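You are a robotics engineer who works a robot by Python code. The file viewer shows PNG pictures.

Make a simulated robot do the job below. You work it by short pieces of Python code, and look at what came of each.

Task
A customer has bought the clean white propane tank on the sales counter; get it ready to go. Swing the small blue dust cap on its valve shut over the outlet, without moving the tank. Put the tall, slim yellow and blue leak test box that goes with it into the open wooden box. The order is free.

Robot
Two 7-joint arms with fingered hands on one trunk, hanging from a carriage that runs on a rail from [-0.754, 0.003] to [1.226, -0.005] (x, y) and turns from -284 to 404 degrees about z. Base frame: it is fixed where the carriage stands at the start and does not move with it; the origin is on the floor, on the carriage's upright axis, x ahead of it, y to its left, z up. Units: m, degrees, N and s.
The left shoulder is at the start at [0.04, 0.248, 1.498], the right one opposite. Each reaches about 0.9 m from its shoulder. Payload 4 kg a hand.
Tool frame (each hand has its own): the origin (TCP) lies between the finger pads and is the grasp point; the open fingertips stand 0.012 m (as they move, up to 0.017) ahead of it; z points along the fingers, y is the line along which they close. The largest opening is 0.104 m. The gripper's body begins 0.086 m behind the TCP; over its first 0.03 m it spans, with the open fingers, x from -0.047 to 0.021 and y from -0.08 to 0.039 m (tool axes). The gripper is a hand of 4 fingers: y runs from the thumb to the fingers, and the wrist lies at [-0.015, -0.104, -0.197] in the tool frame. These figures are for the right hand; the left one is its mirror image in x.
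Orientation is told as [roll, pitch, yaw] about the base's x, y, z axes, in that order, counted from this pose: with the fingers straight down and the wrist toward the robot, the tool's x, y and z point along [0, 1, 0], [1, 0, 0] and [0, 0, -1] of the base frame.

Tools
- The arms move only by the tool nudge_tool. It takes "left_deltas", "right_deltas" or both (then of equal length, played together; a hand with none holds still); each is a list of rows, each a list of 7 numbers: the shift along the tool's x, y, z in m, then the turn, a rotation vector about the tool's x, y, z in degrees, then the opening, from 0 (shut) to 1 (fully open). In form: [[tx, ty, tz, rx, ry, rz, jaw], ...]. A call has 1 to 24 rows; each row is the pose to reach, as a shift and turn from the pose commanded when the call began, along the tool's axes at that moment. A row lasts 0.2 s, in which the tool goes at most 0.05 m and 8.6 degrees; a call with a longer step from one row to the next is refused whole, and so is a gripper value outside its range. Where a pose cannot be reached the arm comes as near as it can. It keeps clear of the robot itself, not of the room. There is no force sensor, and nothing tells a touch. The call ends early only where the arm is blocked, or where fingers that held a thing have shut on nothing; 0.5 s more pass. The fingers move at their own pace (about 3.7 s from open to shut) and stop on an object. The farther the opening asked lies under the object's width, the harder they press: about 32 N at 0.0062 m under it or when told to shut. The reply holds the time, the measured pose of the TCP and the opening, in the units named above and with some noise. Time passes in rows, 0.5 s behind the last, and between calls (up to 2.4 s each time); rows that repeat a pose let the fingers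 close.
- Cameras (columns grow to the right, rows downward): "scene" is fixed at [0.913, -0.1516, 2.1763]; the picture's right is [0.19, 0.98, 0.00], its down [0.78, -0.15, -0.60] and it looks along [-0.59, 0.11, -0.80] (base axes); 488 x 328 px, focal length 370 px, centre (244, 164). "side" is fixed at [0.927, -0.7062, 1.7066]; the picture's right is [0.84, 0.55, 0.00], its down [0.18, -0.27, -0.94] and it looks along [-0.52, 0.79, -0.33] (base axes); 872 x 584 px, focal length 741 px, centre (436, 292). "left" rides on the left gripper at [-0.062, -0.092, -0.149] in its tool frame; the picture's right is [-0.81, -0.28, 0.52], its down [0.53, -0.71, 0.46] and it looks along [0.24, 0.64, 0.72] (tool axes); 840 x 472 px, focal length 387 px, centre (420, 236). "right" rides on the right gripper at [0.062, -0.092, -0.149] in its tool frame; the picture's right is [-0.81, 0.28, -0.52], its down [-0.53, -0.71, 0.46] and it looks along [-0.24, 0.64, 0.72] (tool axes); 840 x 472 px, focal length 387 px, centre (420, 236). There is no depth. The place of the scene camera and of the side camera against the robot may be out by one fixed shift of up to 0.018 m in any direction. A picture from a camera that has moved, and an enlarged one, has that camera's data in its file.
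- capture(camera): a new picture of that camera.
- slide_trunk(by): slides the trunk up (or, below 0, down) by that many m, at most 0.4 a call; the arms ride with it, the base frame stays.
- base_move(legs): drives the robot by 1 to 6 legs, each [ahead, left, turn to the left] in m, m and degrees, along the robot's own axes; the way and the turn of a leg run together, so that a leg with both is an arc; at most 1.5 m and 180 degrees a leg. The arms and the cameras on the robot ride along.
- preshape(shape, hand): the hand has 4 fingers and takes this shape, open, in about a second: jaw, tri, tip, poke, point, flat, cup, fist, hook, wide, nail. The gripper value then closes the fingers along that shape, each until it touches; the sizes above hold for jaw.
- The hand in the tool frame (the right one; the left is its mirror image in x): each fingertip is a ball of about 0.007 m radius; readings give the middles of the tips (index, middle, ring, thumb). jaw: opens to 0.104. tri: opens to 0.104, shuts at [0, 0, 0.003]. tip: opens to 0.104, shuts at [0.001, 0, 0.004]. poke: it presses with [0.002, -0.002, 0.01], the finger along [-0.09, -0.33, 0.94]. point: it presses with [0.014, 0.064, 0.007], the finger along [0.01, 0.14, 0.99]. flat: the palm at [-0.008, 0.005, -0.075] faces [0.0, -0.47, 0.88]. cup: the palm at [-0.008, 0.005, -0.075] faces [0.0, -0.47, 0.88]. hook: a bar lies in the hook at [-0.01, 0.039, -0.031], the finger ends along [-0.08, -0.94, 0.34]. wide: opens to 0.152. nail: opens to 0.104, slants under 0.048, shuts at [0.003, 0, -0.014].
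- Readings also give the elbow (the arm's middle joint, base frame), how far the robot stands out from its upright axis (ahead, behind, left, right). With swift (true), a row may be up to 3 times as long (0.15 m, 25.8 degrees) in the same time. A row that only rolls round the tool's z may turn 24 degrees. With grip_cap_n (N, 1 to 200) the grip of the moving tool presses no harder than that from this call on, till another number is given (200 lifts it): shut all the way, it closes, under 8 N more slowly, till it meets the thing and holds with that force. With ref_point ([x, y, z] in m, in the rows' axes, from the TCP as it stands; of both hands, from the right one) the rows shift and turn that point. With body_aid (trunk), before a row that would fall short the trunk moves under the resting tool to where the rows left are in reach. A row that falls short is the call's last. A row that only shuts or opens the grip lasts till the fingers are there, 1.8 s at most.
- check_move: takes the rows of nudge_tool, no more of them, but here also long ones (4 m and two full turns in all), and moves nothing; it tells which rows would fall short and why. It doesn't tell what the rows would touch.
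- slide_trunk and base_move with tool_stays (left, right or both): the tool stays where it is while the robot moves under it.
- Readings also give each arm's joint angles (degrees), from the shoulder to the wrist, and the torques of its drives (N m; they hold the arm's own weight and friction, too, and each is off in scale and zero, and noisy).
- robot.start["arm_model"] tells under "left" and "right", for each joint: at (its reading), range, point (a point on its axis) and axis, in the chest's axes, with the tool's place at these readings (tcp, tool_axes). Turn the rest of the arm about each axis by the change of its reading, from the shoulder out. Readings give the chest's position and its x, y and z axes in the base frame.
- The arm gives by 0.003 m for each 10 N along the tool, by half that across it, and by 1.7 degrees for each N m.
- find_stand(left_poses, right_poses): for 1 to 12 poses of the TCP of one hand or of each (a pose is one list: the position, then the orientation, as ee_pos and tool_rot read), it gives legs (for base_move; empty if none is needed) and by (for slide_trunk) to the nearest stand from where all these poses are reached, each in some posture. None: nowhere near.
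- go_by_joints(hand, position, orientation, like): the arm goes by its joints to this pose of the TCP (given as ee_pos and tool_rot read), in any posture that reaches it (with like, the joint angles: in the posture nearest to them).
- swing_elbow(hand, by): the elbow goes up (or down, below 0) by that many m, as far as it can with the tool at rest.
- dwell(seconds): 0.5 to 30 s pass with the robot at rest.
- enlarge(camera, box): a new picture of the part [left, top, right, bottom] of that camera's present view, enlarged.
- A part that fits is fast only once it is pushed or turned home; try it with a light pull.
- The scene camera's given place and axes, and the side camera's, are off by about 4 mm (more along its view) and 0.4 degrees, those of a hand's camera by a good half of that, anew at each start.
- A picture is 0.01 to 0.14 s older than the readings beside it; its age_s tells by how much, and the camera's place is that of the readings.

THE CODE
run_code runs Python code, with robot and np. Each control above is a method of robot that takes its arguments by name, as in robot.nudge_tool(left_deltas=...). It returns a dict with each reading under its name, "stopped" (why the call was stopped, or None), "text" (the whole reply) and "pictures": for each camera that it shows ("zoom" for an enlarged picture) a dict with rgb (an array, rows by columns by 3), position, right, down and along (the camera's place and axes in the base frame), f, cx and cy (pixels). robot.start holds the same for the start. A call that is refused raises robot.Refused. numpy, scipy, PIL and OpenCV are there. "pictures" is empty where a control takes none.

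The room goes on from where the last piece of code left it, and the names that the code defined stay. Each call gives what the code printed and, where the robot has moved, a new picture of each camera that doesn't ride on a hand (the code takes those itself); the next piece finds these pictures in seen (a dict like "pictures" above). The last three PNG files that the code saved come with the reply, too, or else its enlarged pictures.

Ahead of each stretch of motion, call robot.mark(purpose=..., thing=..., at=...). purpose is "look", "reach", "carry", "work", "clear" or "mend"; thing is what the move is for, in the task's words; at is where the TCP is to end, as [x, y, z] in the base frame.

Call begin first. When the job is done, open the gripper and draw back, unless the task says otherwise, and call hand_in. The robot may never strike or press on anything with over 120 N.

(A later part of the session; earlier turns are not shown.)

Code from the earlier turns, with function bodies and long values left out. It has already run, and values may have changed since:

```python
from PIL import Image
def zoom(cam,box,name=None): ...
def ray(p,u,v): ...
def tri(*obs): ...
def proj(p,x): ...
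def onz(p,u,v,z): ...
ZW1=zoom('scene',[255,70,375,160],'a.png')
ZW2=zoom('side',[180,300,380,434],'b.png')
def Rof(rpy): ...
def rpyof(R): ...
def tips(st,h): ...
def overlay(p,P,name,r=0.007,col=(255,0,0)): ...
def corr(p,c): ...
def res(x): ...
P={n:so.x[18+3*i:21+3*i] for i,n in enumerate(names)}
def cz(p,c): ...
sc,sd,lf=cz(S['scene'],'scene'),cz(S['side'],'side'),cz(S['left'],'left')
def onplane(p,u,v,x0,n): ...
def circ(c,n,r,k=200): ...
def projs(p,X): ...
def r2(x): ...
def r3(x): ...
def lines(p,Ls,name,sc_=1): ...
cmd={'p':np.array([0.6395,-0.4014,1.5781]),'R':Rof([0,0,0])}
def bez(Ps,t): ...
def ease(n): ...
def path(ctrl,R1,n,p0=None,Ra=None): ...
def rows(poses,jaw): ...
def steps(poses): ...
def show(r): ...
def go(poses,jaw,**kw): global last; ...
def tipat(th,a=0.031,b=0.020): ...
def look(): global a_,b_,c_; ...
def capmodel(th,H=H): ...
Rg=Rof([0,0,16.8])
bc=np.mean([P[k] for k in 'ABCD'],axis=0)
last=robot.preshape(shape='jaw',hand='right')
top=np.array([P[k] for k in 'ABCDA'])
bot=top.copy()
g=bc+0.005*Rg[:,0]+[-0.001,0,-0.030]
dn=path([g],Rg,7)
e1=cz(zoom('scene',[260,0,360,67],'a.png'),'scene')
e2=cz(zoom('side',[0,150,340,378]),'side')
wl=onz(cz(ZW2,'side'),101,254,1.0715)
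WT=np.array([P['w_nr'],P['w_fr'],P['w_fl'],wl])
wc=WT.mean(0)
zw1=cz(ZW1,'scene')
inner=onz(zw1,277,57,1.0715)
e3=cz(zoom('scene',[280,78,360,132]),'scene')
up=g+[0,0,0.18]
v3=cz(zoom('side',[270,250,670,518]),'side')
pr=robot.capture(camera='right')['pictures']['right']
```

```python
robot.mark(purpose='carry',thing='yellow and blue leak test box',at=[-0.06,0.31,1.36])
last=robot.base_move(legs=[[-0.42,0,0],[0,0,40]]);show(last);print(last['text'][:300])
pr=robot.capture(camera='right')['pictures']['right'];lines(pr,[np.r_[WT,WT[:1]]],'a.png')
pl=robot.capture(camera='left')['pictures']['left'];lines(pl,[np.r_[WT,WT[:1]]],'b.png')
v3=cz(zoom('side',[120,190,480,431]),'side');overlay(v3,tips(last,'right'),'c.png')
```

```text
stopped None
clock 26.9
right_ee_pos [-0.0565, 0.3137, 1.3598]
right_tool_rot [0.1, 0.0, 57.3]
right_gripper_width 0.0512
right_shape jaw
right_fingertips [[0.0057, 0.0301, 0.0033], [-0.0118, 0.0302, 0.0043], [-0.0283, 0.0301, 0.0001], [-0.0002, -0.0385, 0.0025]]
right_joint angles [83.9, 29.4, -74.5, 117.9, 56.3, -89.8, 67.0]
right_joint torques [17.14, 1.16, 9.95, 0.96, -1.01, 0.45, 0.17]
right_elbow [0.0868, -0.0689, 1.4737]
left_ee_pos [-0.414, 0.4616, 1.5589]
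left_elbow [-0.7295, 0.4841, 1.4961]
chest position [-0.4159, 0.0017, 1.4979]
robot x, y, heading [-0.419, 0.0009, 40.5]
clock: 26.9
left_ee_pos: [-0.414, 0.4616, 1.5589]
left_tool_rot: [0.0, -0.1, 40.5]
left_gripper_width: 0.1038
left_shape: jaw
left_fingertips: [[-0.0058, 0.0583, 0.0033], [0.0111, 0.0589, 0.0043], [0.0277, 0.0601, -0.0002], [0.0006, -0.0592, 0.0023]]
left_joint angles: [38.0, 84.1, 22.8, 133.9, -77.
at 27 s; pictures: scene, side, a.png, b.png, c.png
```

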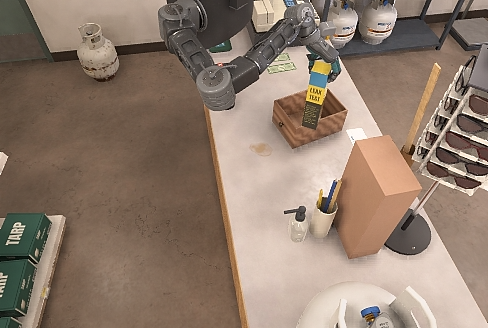

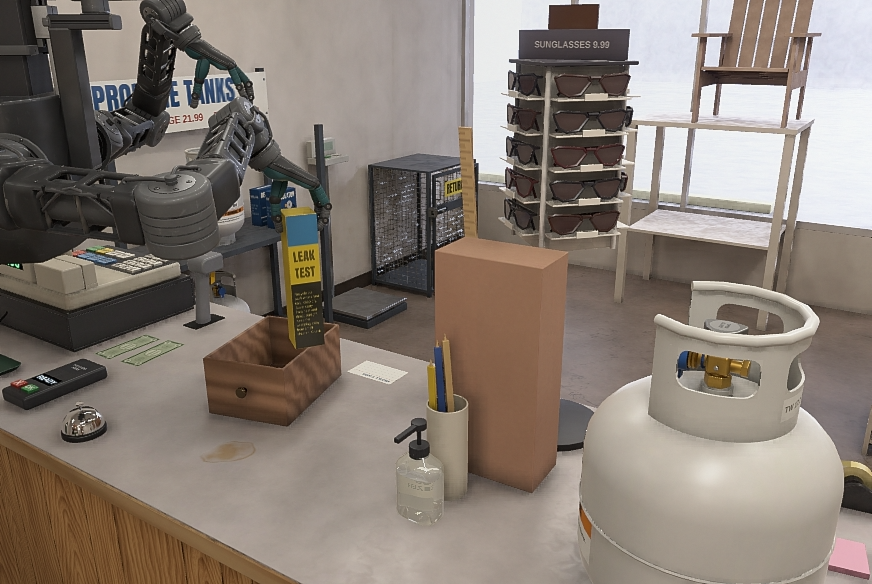

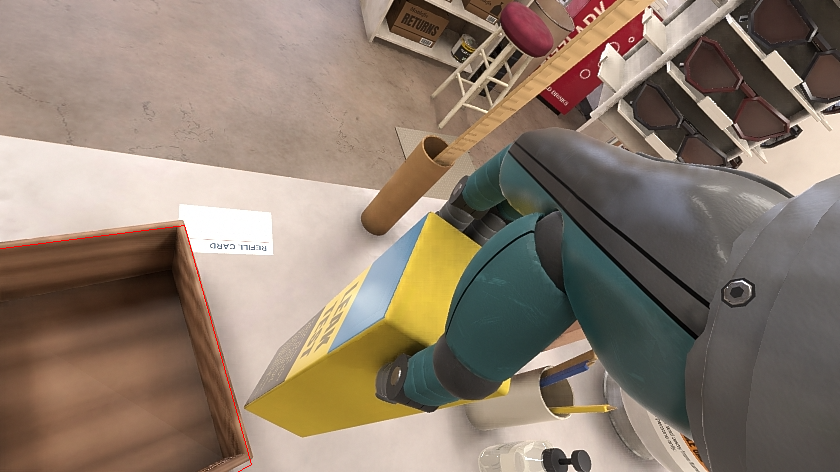

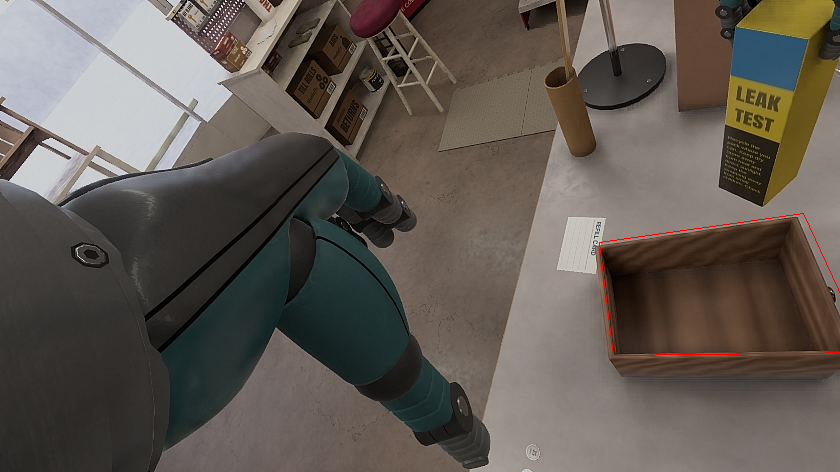

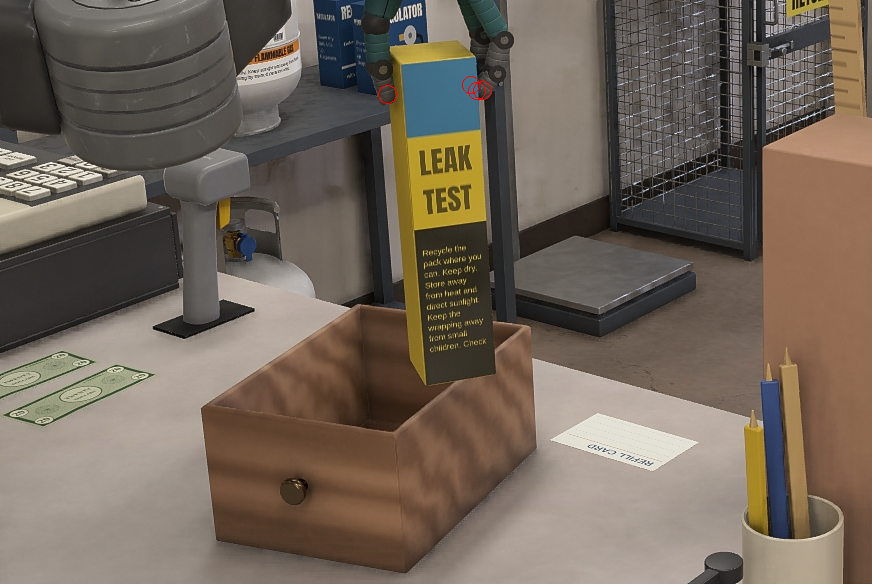

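```python
cmd['p']=np.array([-0.0565,0.3137,1.3603]);cmd['R']=Rof([0,0,57.3]);Rp=cmd['R']
t=np.array([wc[0],wc[1],1.189])+0.005*Rp[:,0]+0.002*Rp[:,1]
hi=np.array([t[0],t[1],1.37])
pp=path([hi,hi,[t[0],t[1],1.32],t+[0,0,0.02],t],Rp,20)
print(steps(pp));A=np.array([[np.linalg.norm((p-t)[:2]),p[2]-0.2393] for p,R in pp]);print(A)
assert all((d<0.02) or (z>1.10) for d,z in A)
robot.mark(purpose='carry',thing='yellow and blue leak test box',at=t.tolist())
go(pp,0)
pr=robot.capture(camera='right')['pictures']['right'];Image.fromarray(pr['rgb']).save('a.png')
pl=cz(zoom('left',[540,150,840,400],'b.png'),'left')
v3=cz(zoom('side',[120,200,480,441]),'side');overlay(v3,tips(last,'right'),'c.png')
```

```text
(np.float64(0.023612423116395786), np.float64(2.5484845173393697e-15))
[[0.1482 1.1213]
 [0.1333 1.1223]
 [0.1123 1.1235]
 [0.0887 1.1246]
 [0.0657 1.1248]
 [0.0455 1.1233]
 [0.0294 1.1191]
 [0.0176 1.1114]
 [0.0096 1.0997]
 [0.0048 1.084 ]
 [0.0021 1.0647]
 [0.0008 1.0431]
 [0.0003 1.021 ]
 [0.0001 1.0002]
 [0.     0.9822]
 [0.     0.9683]
 [0.     0.9588]
 [0.     0.9532]
 [0.     0.9505]
 [0.     0.9497]]
stopped None
clock 31.2
right_ee_pos [-0.201, 0.3636, 1.19]
right_tool_rot [0.1, -0.1, 57.3]
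right_gripper_width 0.0518
right_shape jaw
right_fingertips [[0.0057, 0.0301, 0.0033], [-0.0102, 0.0304, 0.0044], [-0.0283, 0.0301, 0.0001], [-0.0002, -0.0385, 0.0025]]
right_joint angles [73.8, 7.0, -95.1, 108.9, 35.4, -86.5, 87.6]
right_joint torques [15.23, -2.8, 10.27, 2.2, -0.94, 0.15, 0.13]
right_elbow [0.0164, 0.0363, 1.4041]
left_ee_pos [-0.4139, 0.4616, 1.5588]
left_elbow [-0.7326, 0.4813, 1.4968]
chest position [-0.4158, 0.0017, 1.4977]
robot x, y, heading [-0.419, 0.0009, 40.5]
cmd [-0.2015  0.3647  1.189 ] [ 0.   0.  57.3]
at 31 s; pictures: scene, side, a.png, b.png, c.png
```

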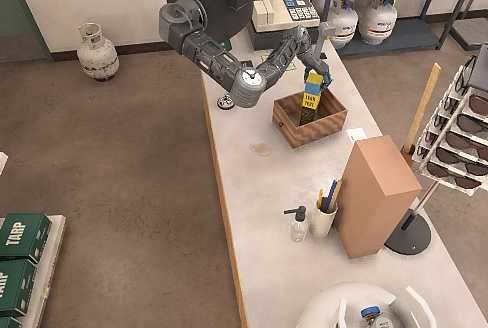

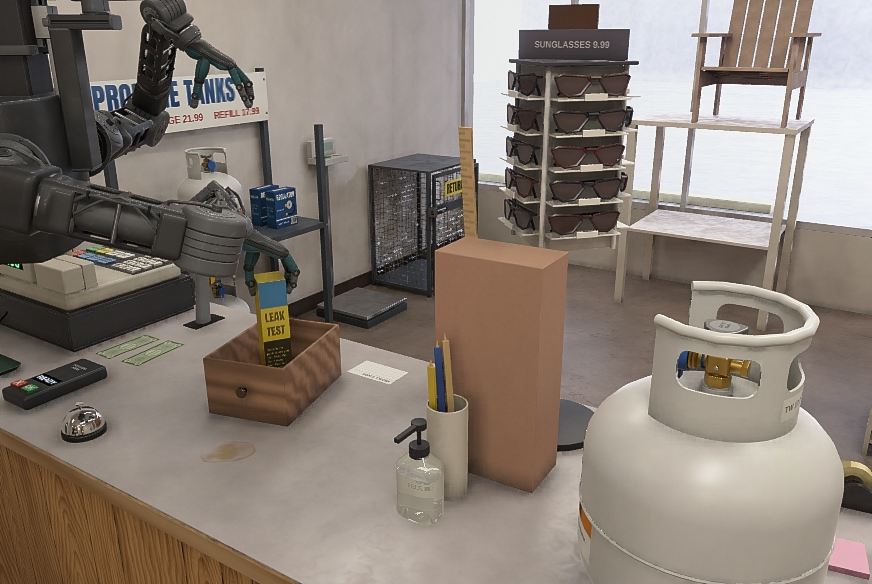

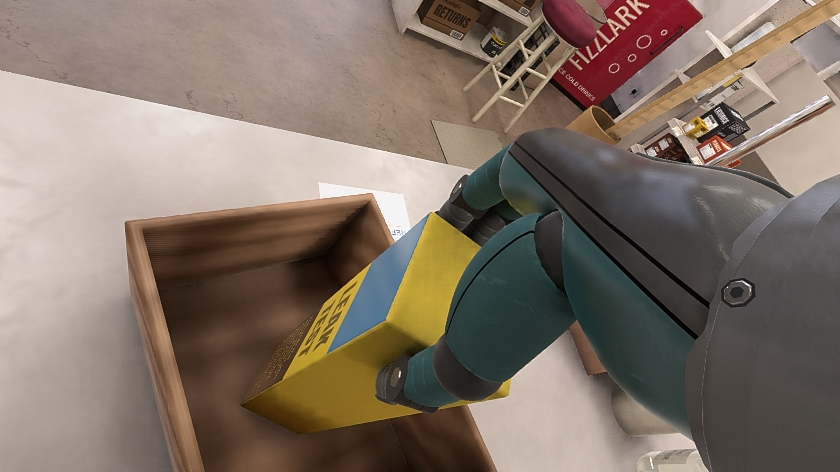

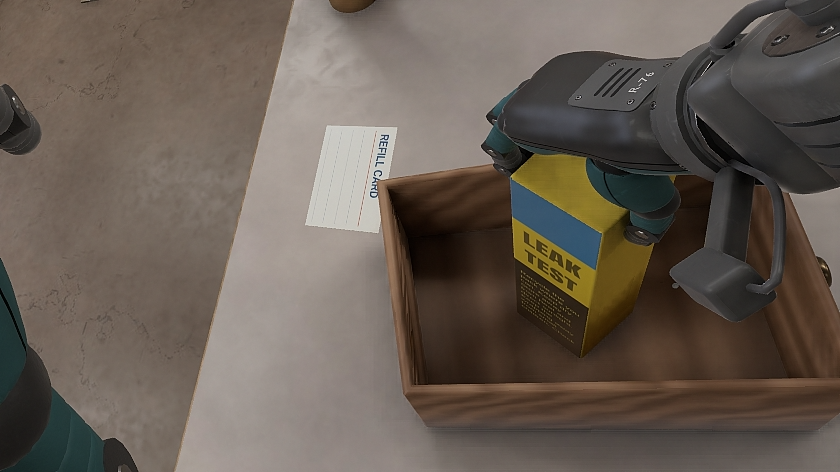

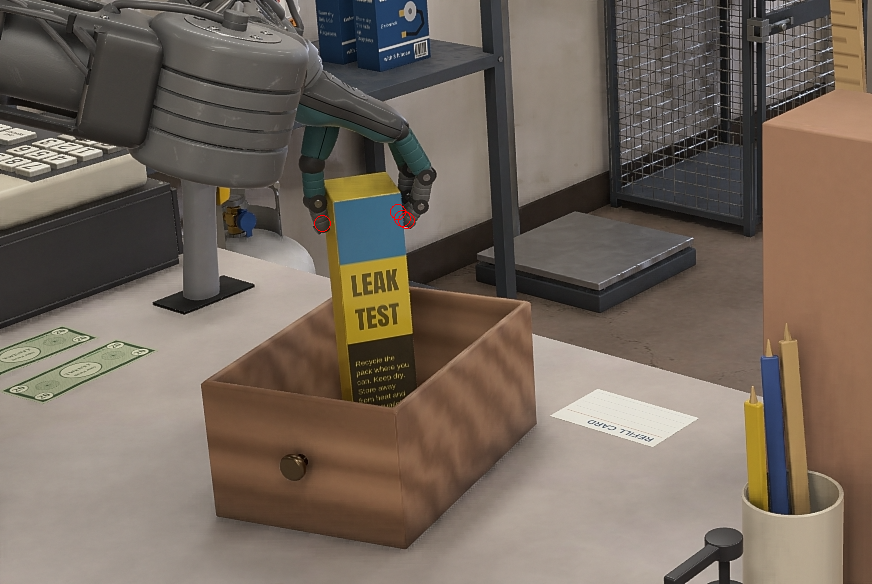

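```python
q=zoom('right',[110,170,430,350])
im=np.clip((q['rgb']/255.)**0.6*255,0,255).astype(np.uint8);Image.fromarray(im).save('a.png')
q2=zoom('right',[190,340,400,458])
im=np.clip((q2['rgb']/255.)**0.6*255,0,255).astype(np.uint8);Image.fromarray(im).save('b.png')
```

```text
at 31 s; pictures: a.png, b.png
```

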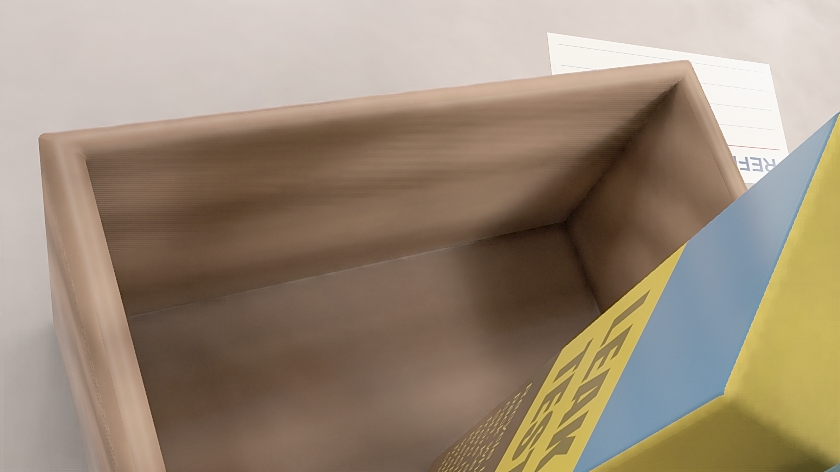

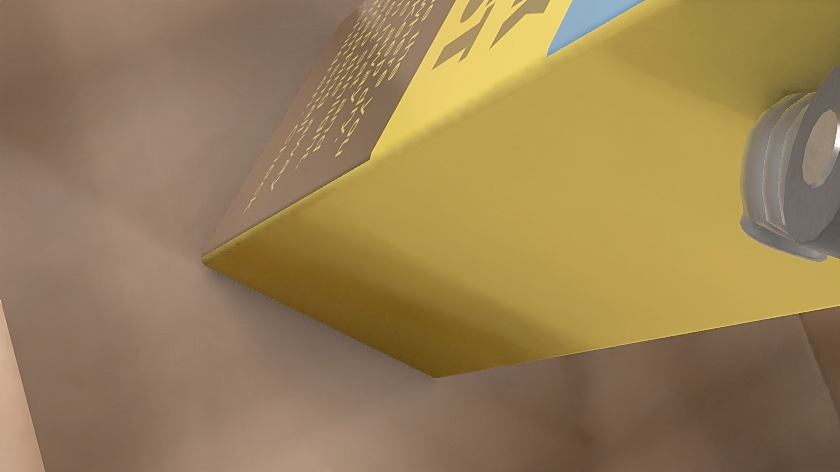

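```python
o1,i1=onz(q,39,135,1.0715),onz(q,86,155,1.0715);o2,i2=onz(q,690,60,1.0715),onz(q,680,78,1.0715)
print(o1,i1,np.linalg.norm(o1-i1)/2**.5,o2,i2,np.linalg.norm(o2-i2)/2**.5)
for z in (0.941,0.946,0.951,0.956):print(z,proj(q,[*i2[:2],z]))
```

```text
[-0.3233  0.4653  1.0715] [-0.3138  0.4606  1.0715] 0.007462522409369832 [-0.1421  0.5133  1.0715] [-0.1474  0.505   1.0715] 0.006973644794830662
0.941 [556.6729 232.3177]
0.946 [560.4412 227.6076]
0.951 [564.2713 222.8203]
0.956 [568.1645 217.954 ]
at 31 s; pictures: none, as the robot has not moved
```

```python
end=t+[0,0,0.16]
robot.mark(purpose='clear',thing='yellow and blue leak test box',at=end.tolist())
upp=path([end],Rp,9)
go([(t,Rp)]+upp,[0.85]+[1]*9)
f1=cz(zoom('side',[120,200,480,441],'a.png'),'side')
f2=cz(zoom('side',[650,285,770,405],'b.png'),'side')
f3=zoom('right',[100,200,560,472],'c.png')
```

```text
stopped None
clock 34.1
right_ee_pos [-0.2013, 0.3639, 1.3504]
right_tool_rot [0.1, -0.1, 57.3]
right_gripper_width 0.0977
right_shape jaw
right_fingertips [[0.0064, 0.0591, 0.0038], [-0.0114, 0.0588, 0.0037], [-0.0282, 0.0591, -0.0002], [0.0001, -0.0597, 0.001]]
right_joint angles [85.1, 5.4, -78.9, 111.6, 51.8, -98.5, 82.0]
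right_joint torques [15.52, -0.33, 9.26, -0.01, -0.73, -0.06, 0.05]
right_elbow [0.0196, 0.0512, 1.4754]
left_ee_pos [-0.4138, 0.4617, 1.5589]
left_elbow [-0.7326, 0.4813, 1.4968]
chest position [-0.4157, 0.0018, 1.4975]
robot x, y, heading [-0.419, 0.0009, 40.5]
cmd [-0.2015  0.3647  1.349 ] [ 0.   0.  57.3]
at 34 s; pictures: scene, side, a.png, b.png, c.png
```

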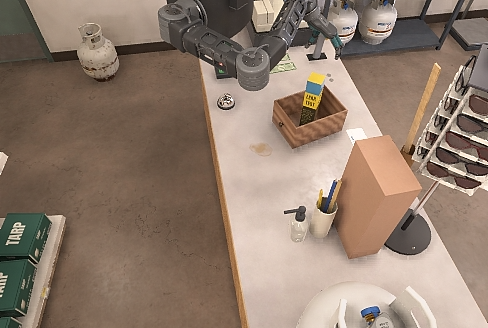

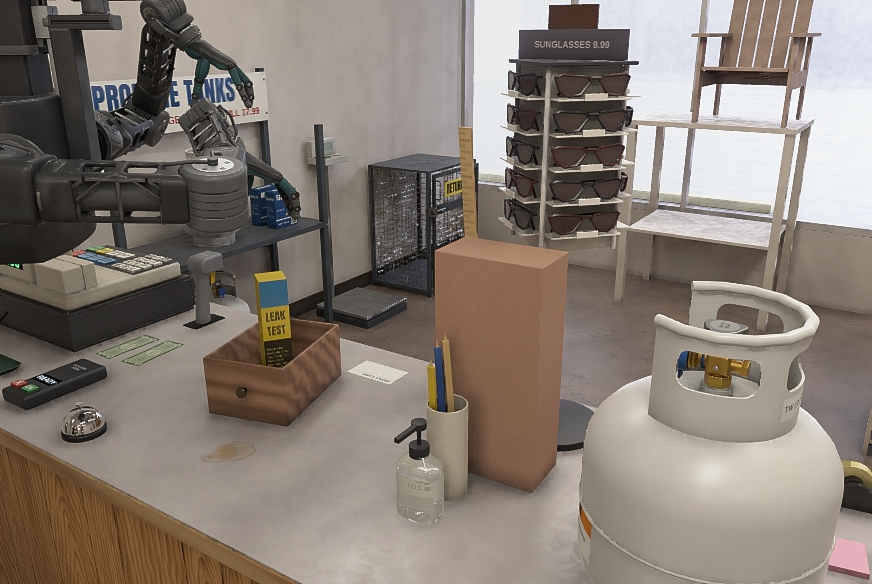

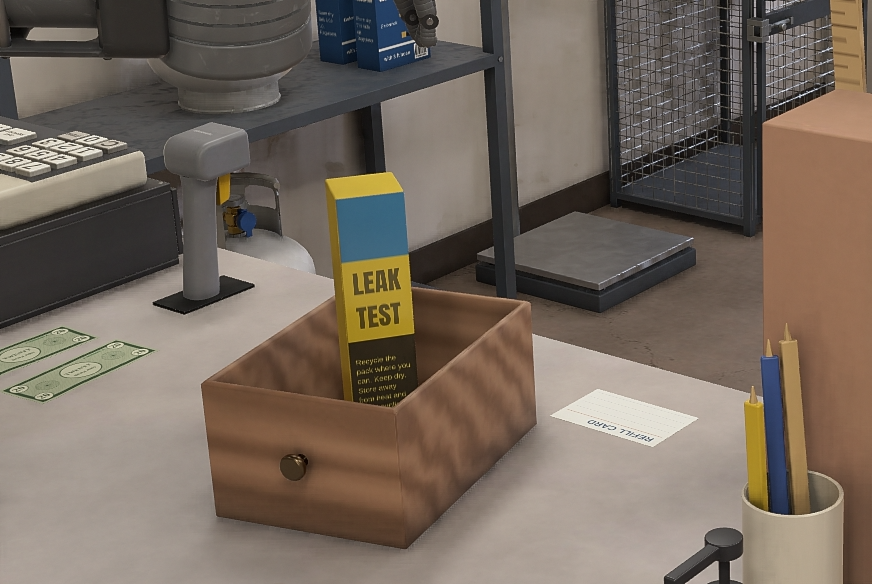

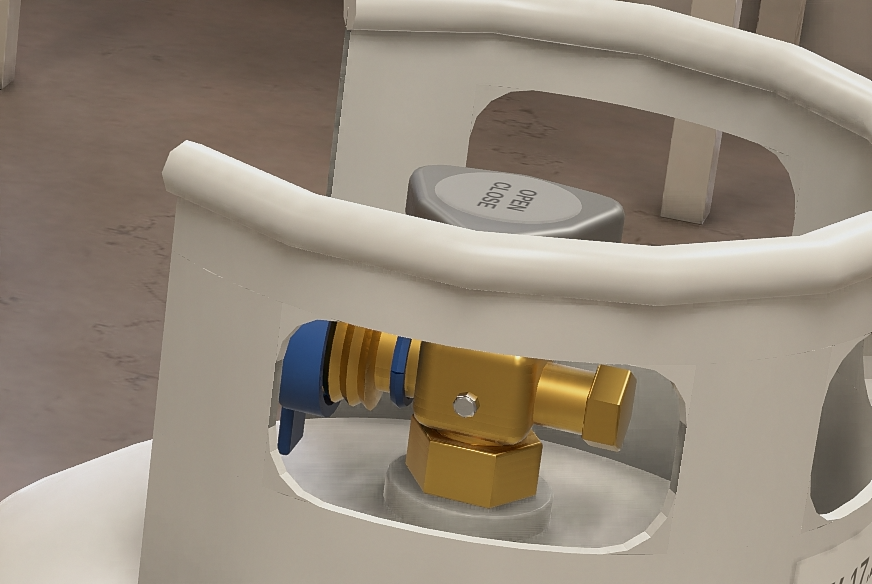

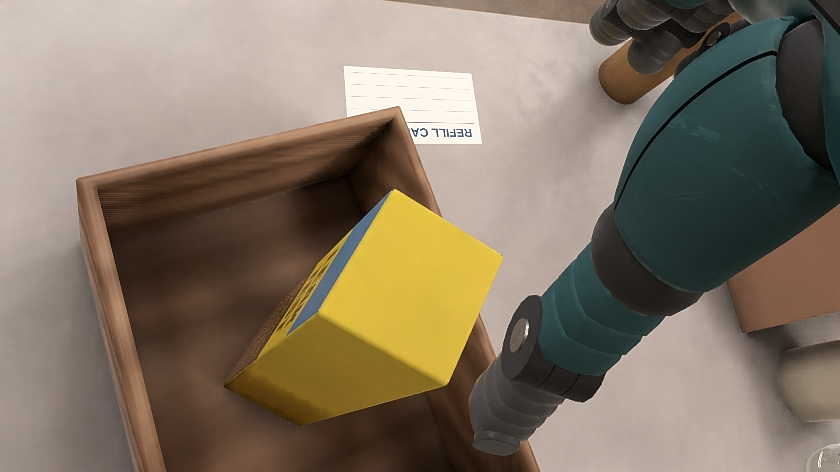

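Request:
hand_in()

```text
Handed in.
```

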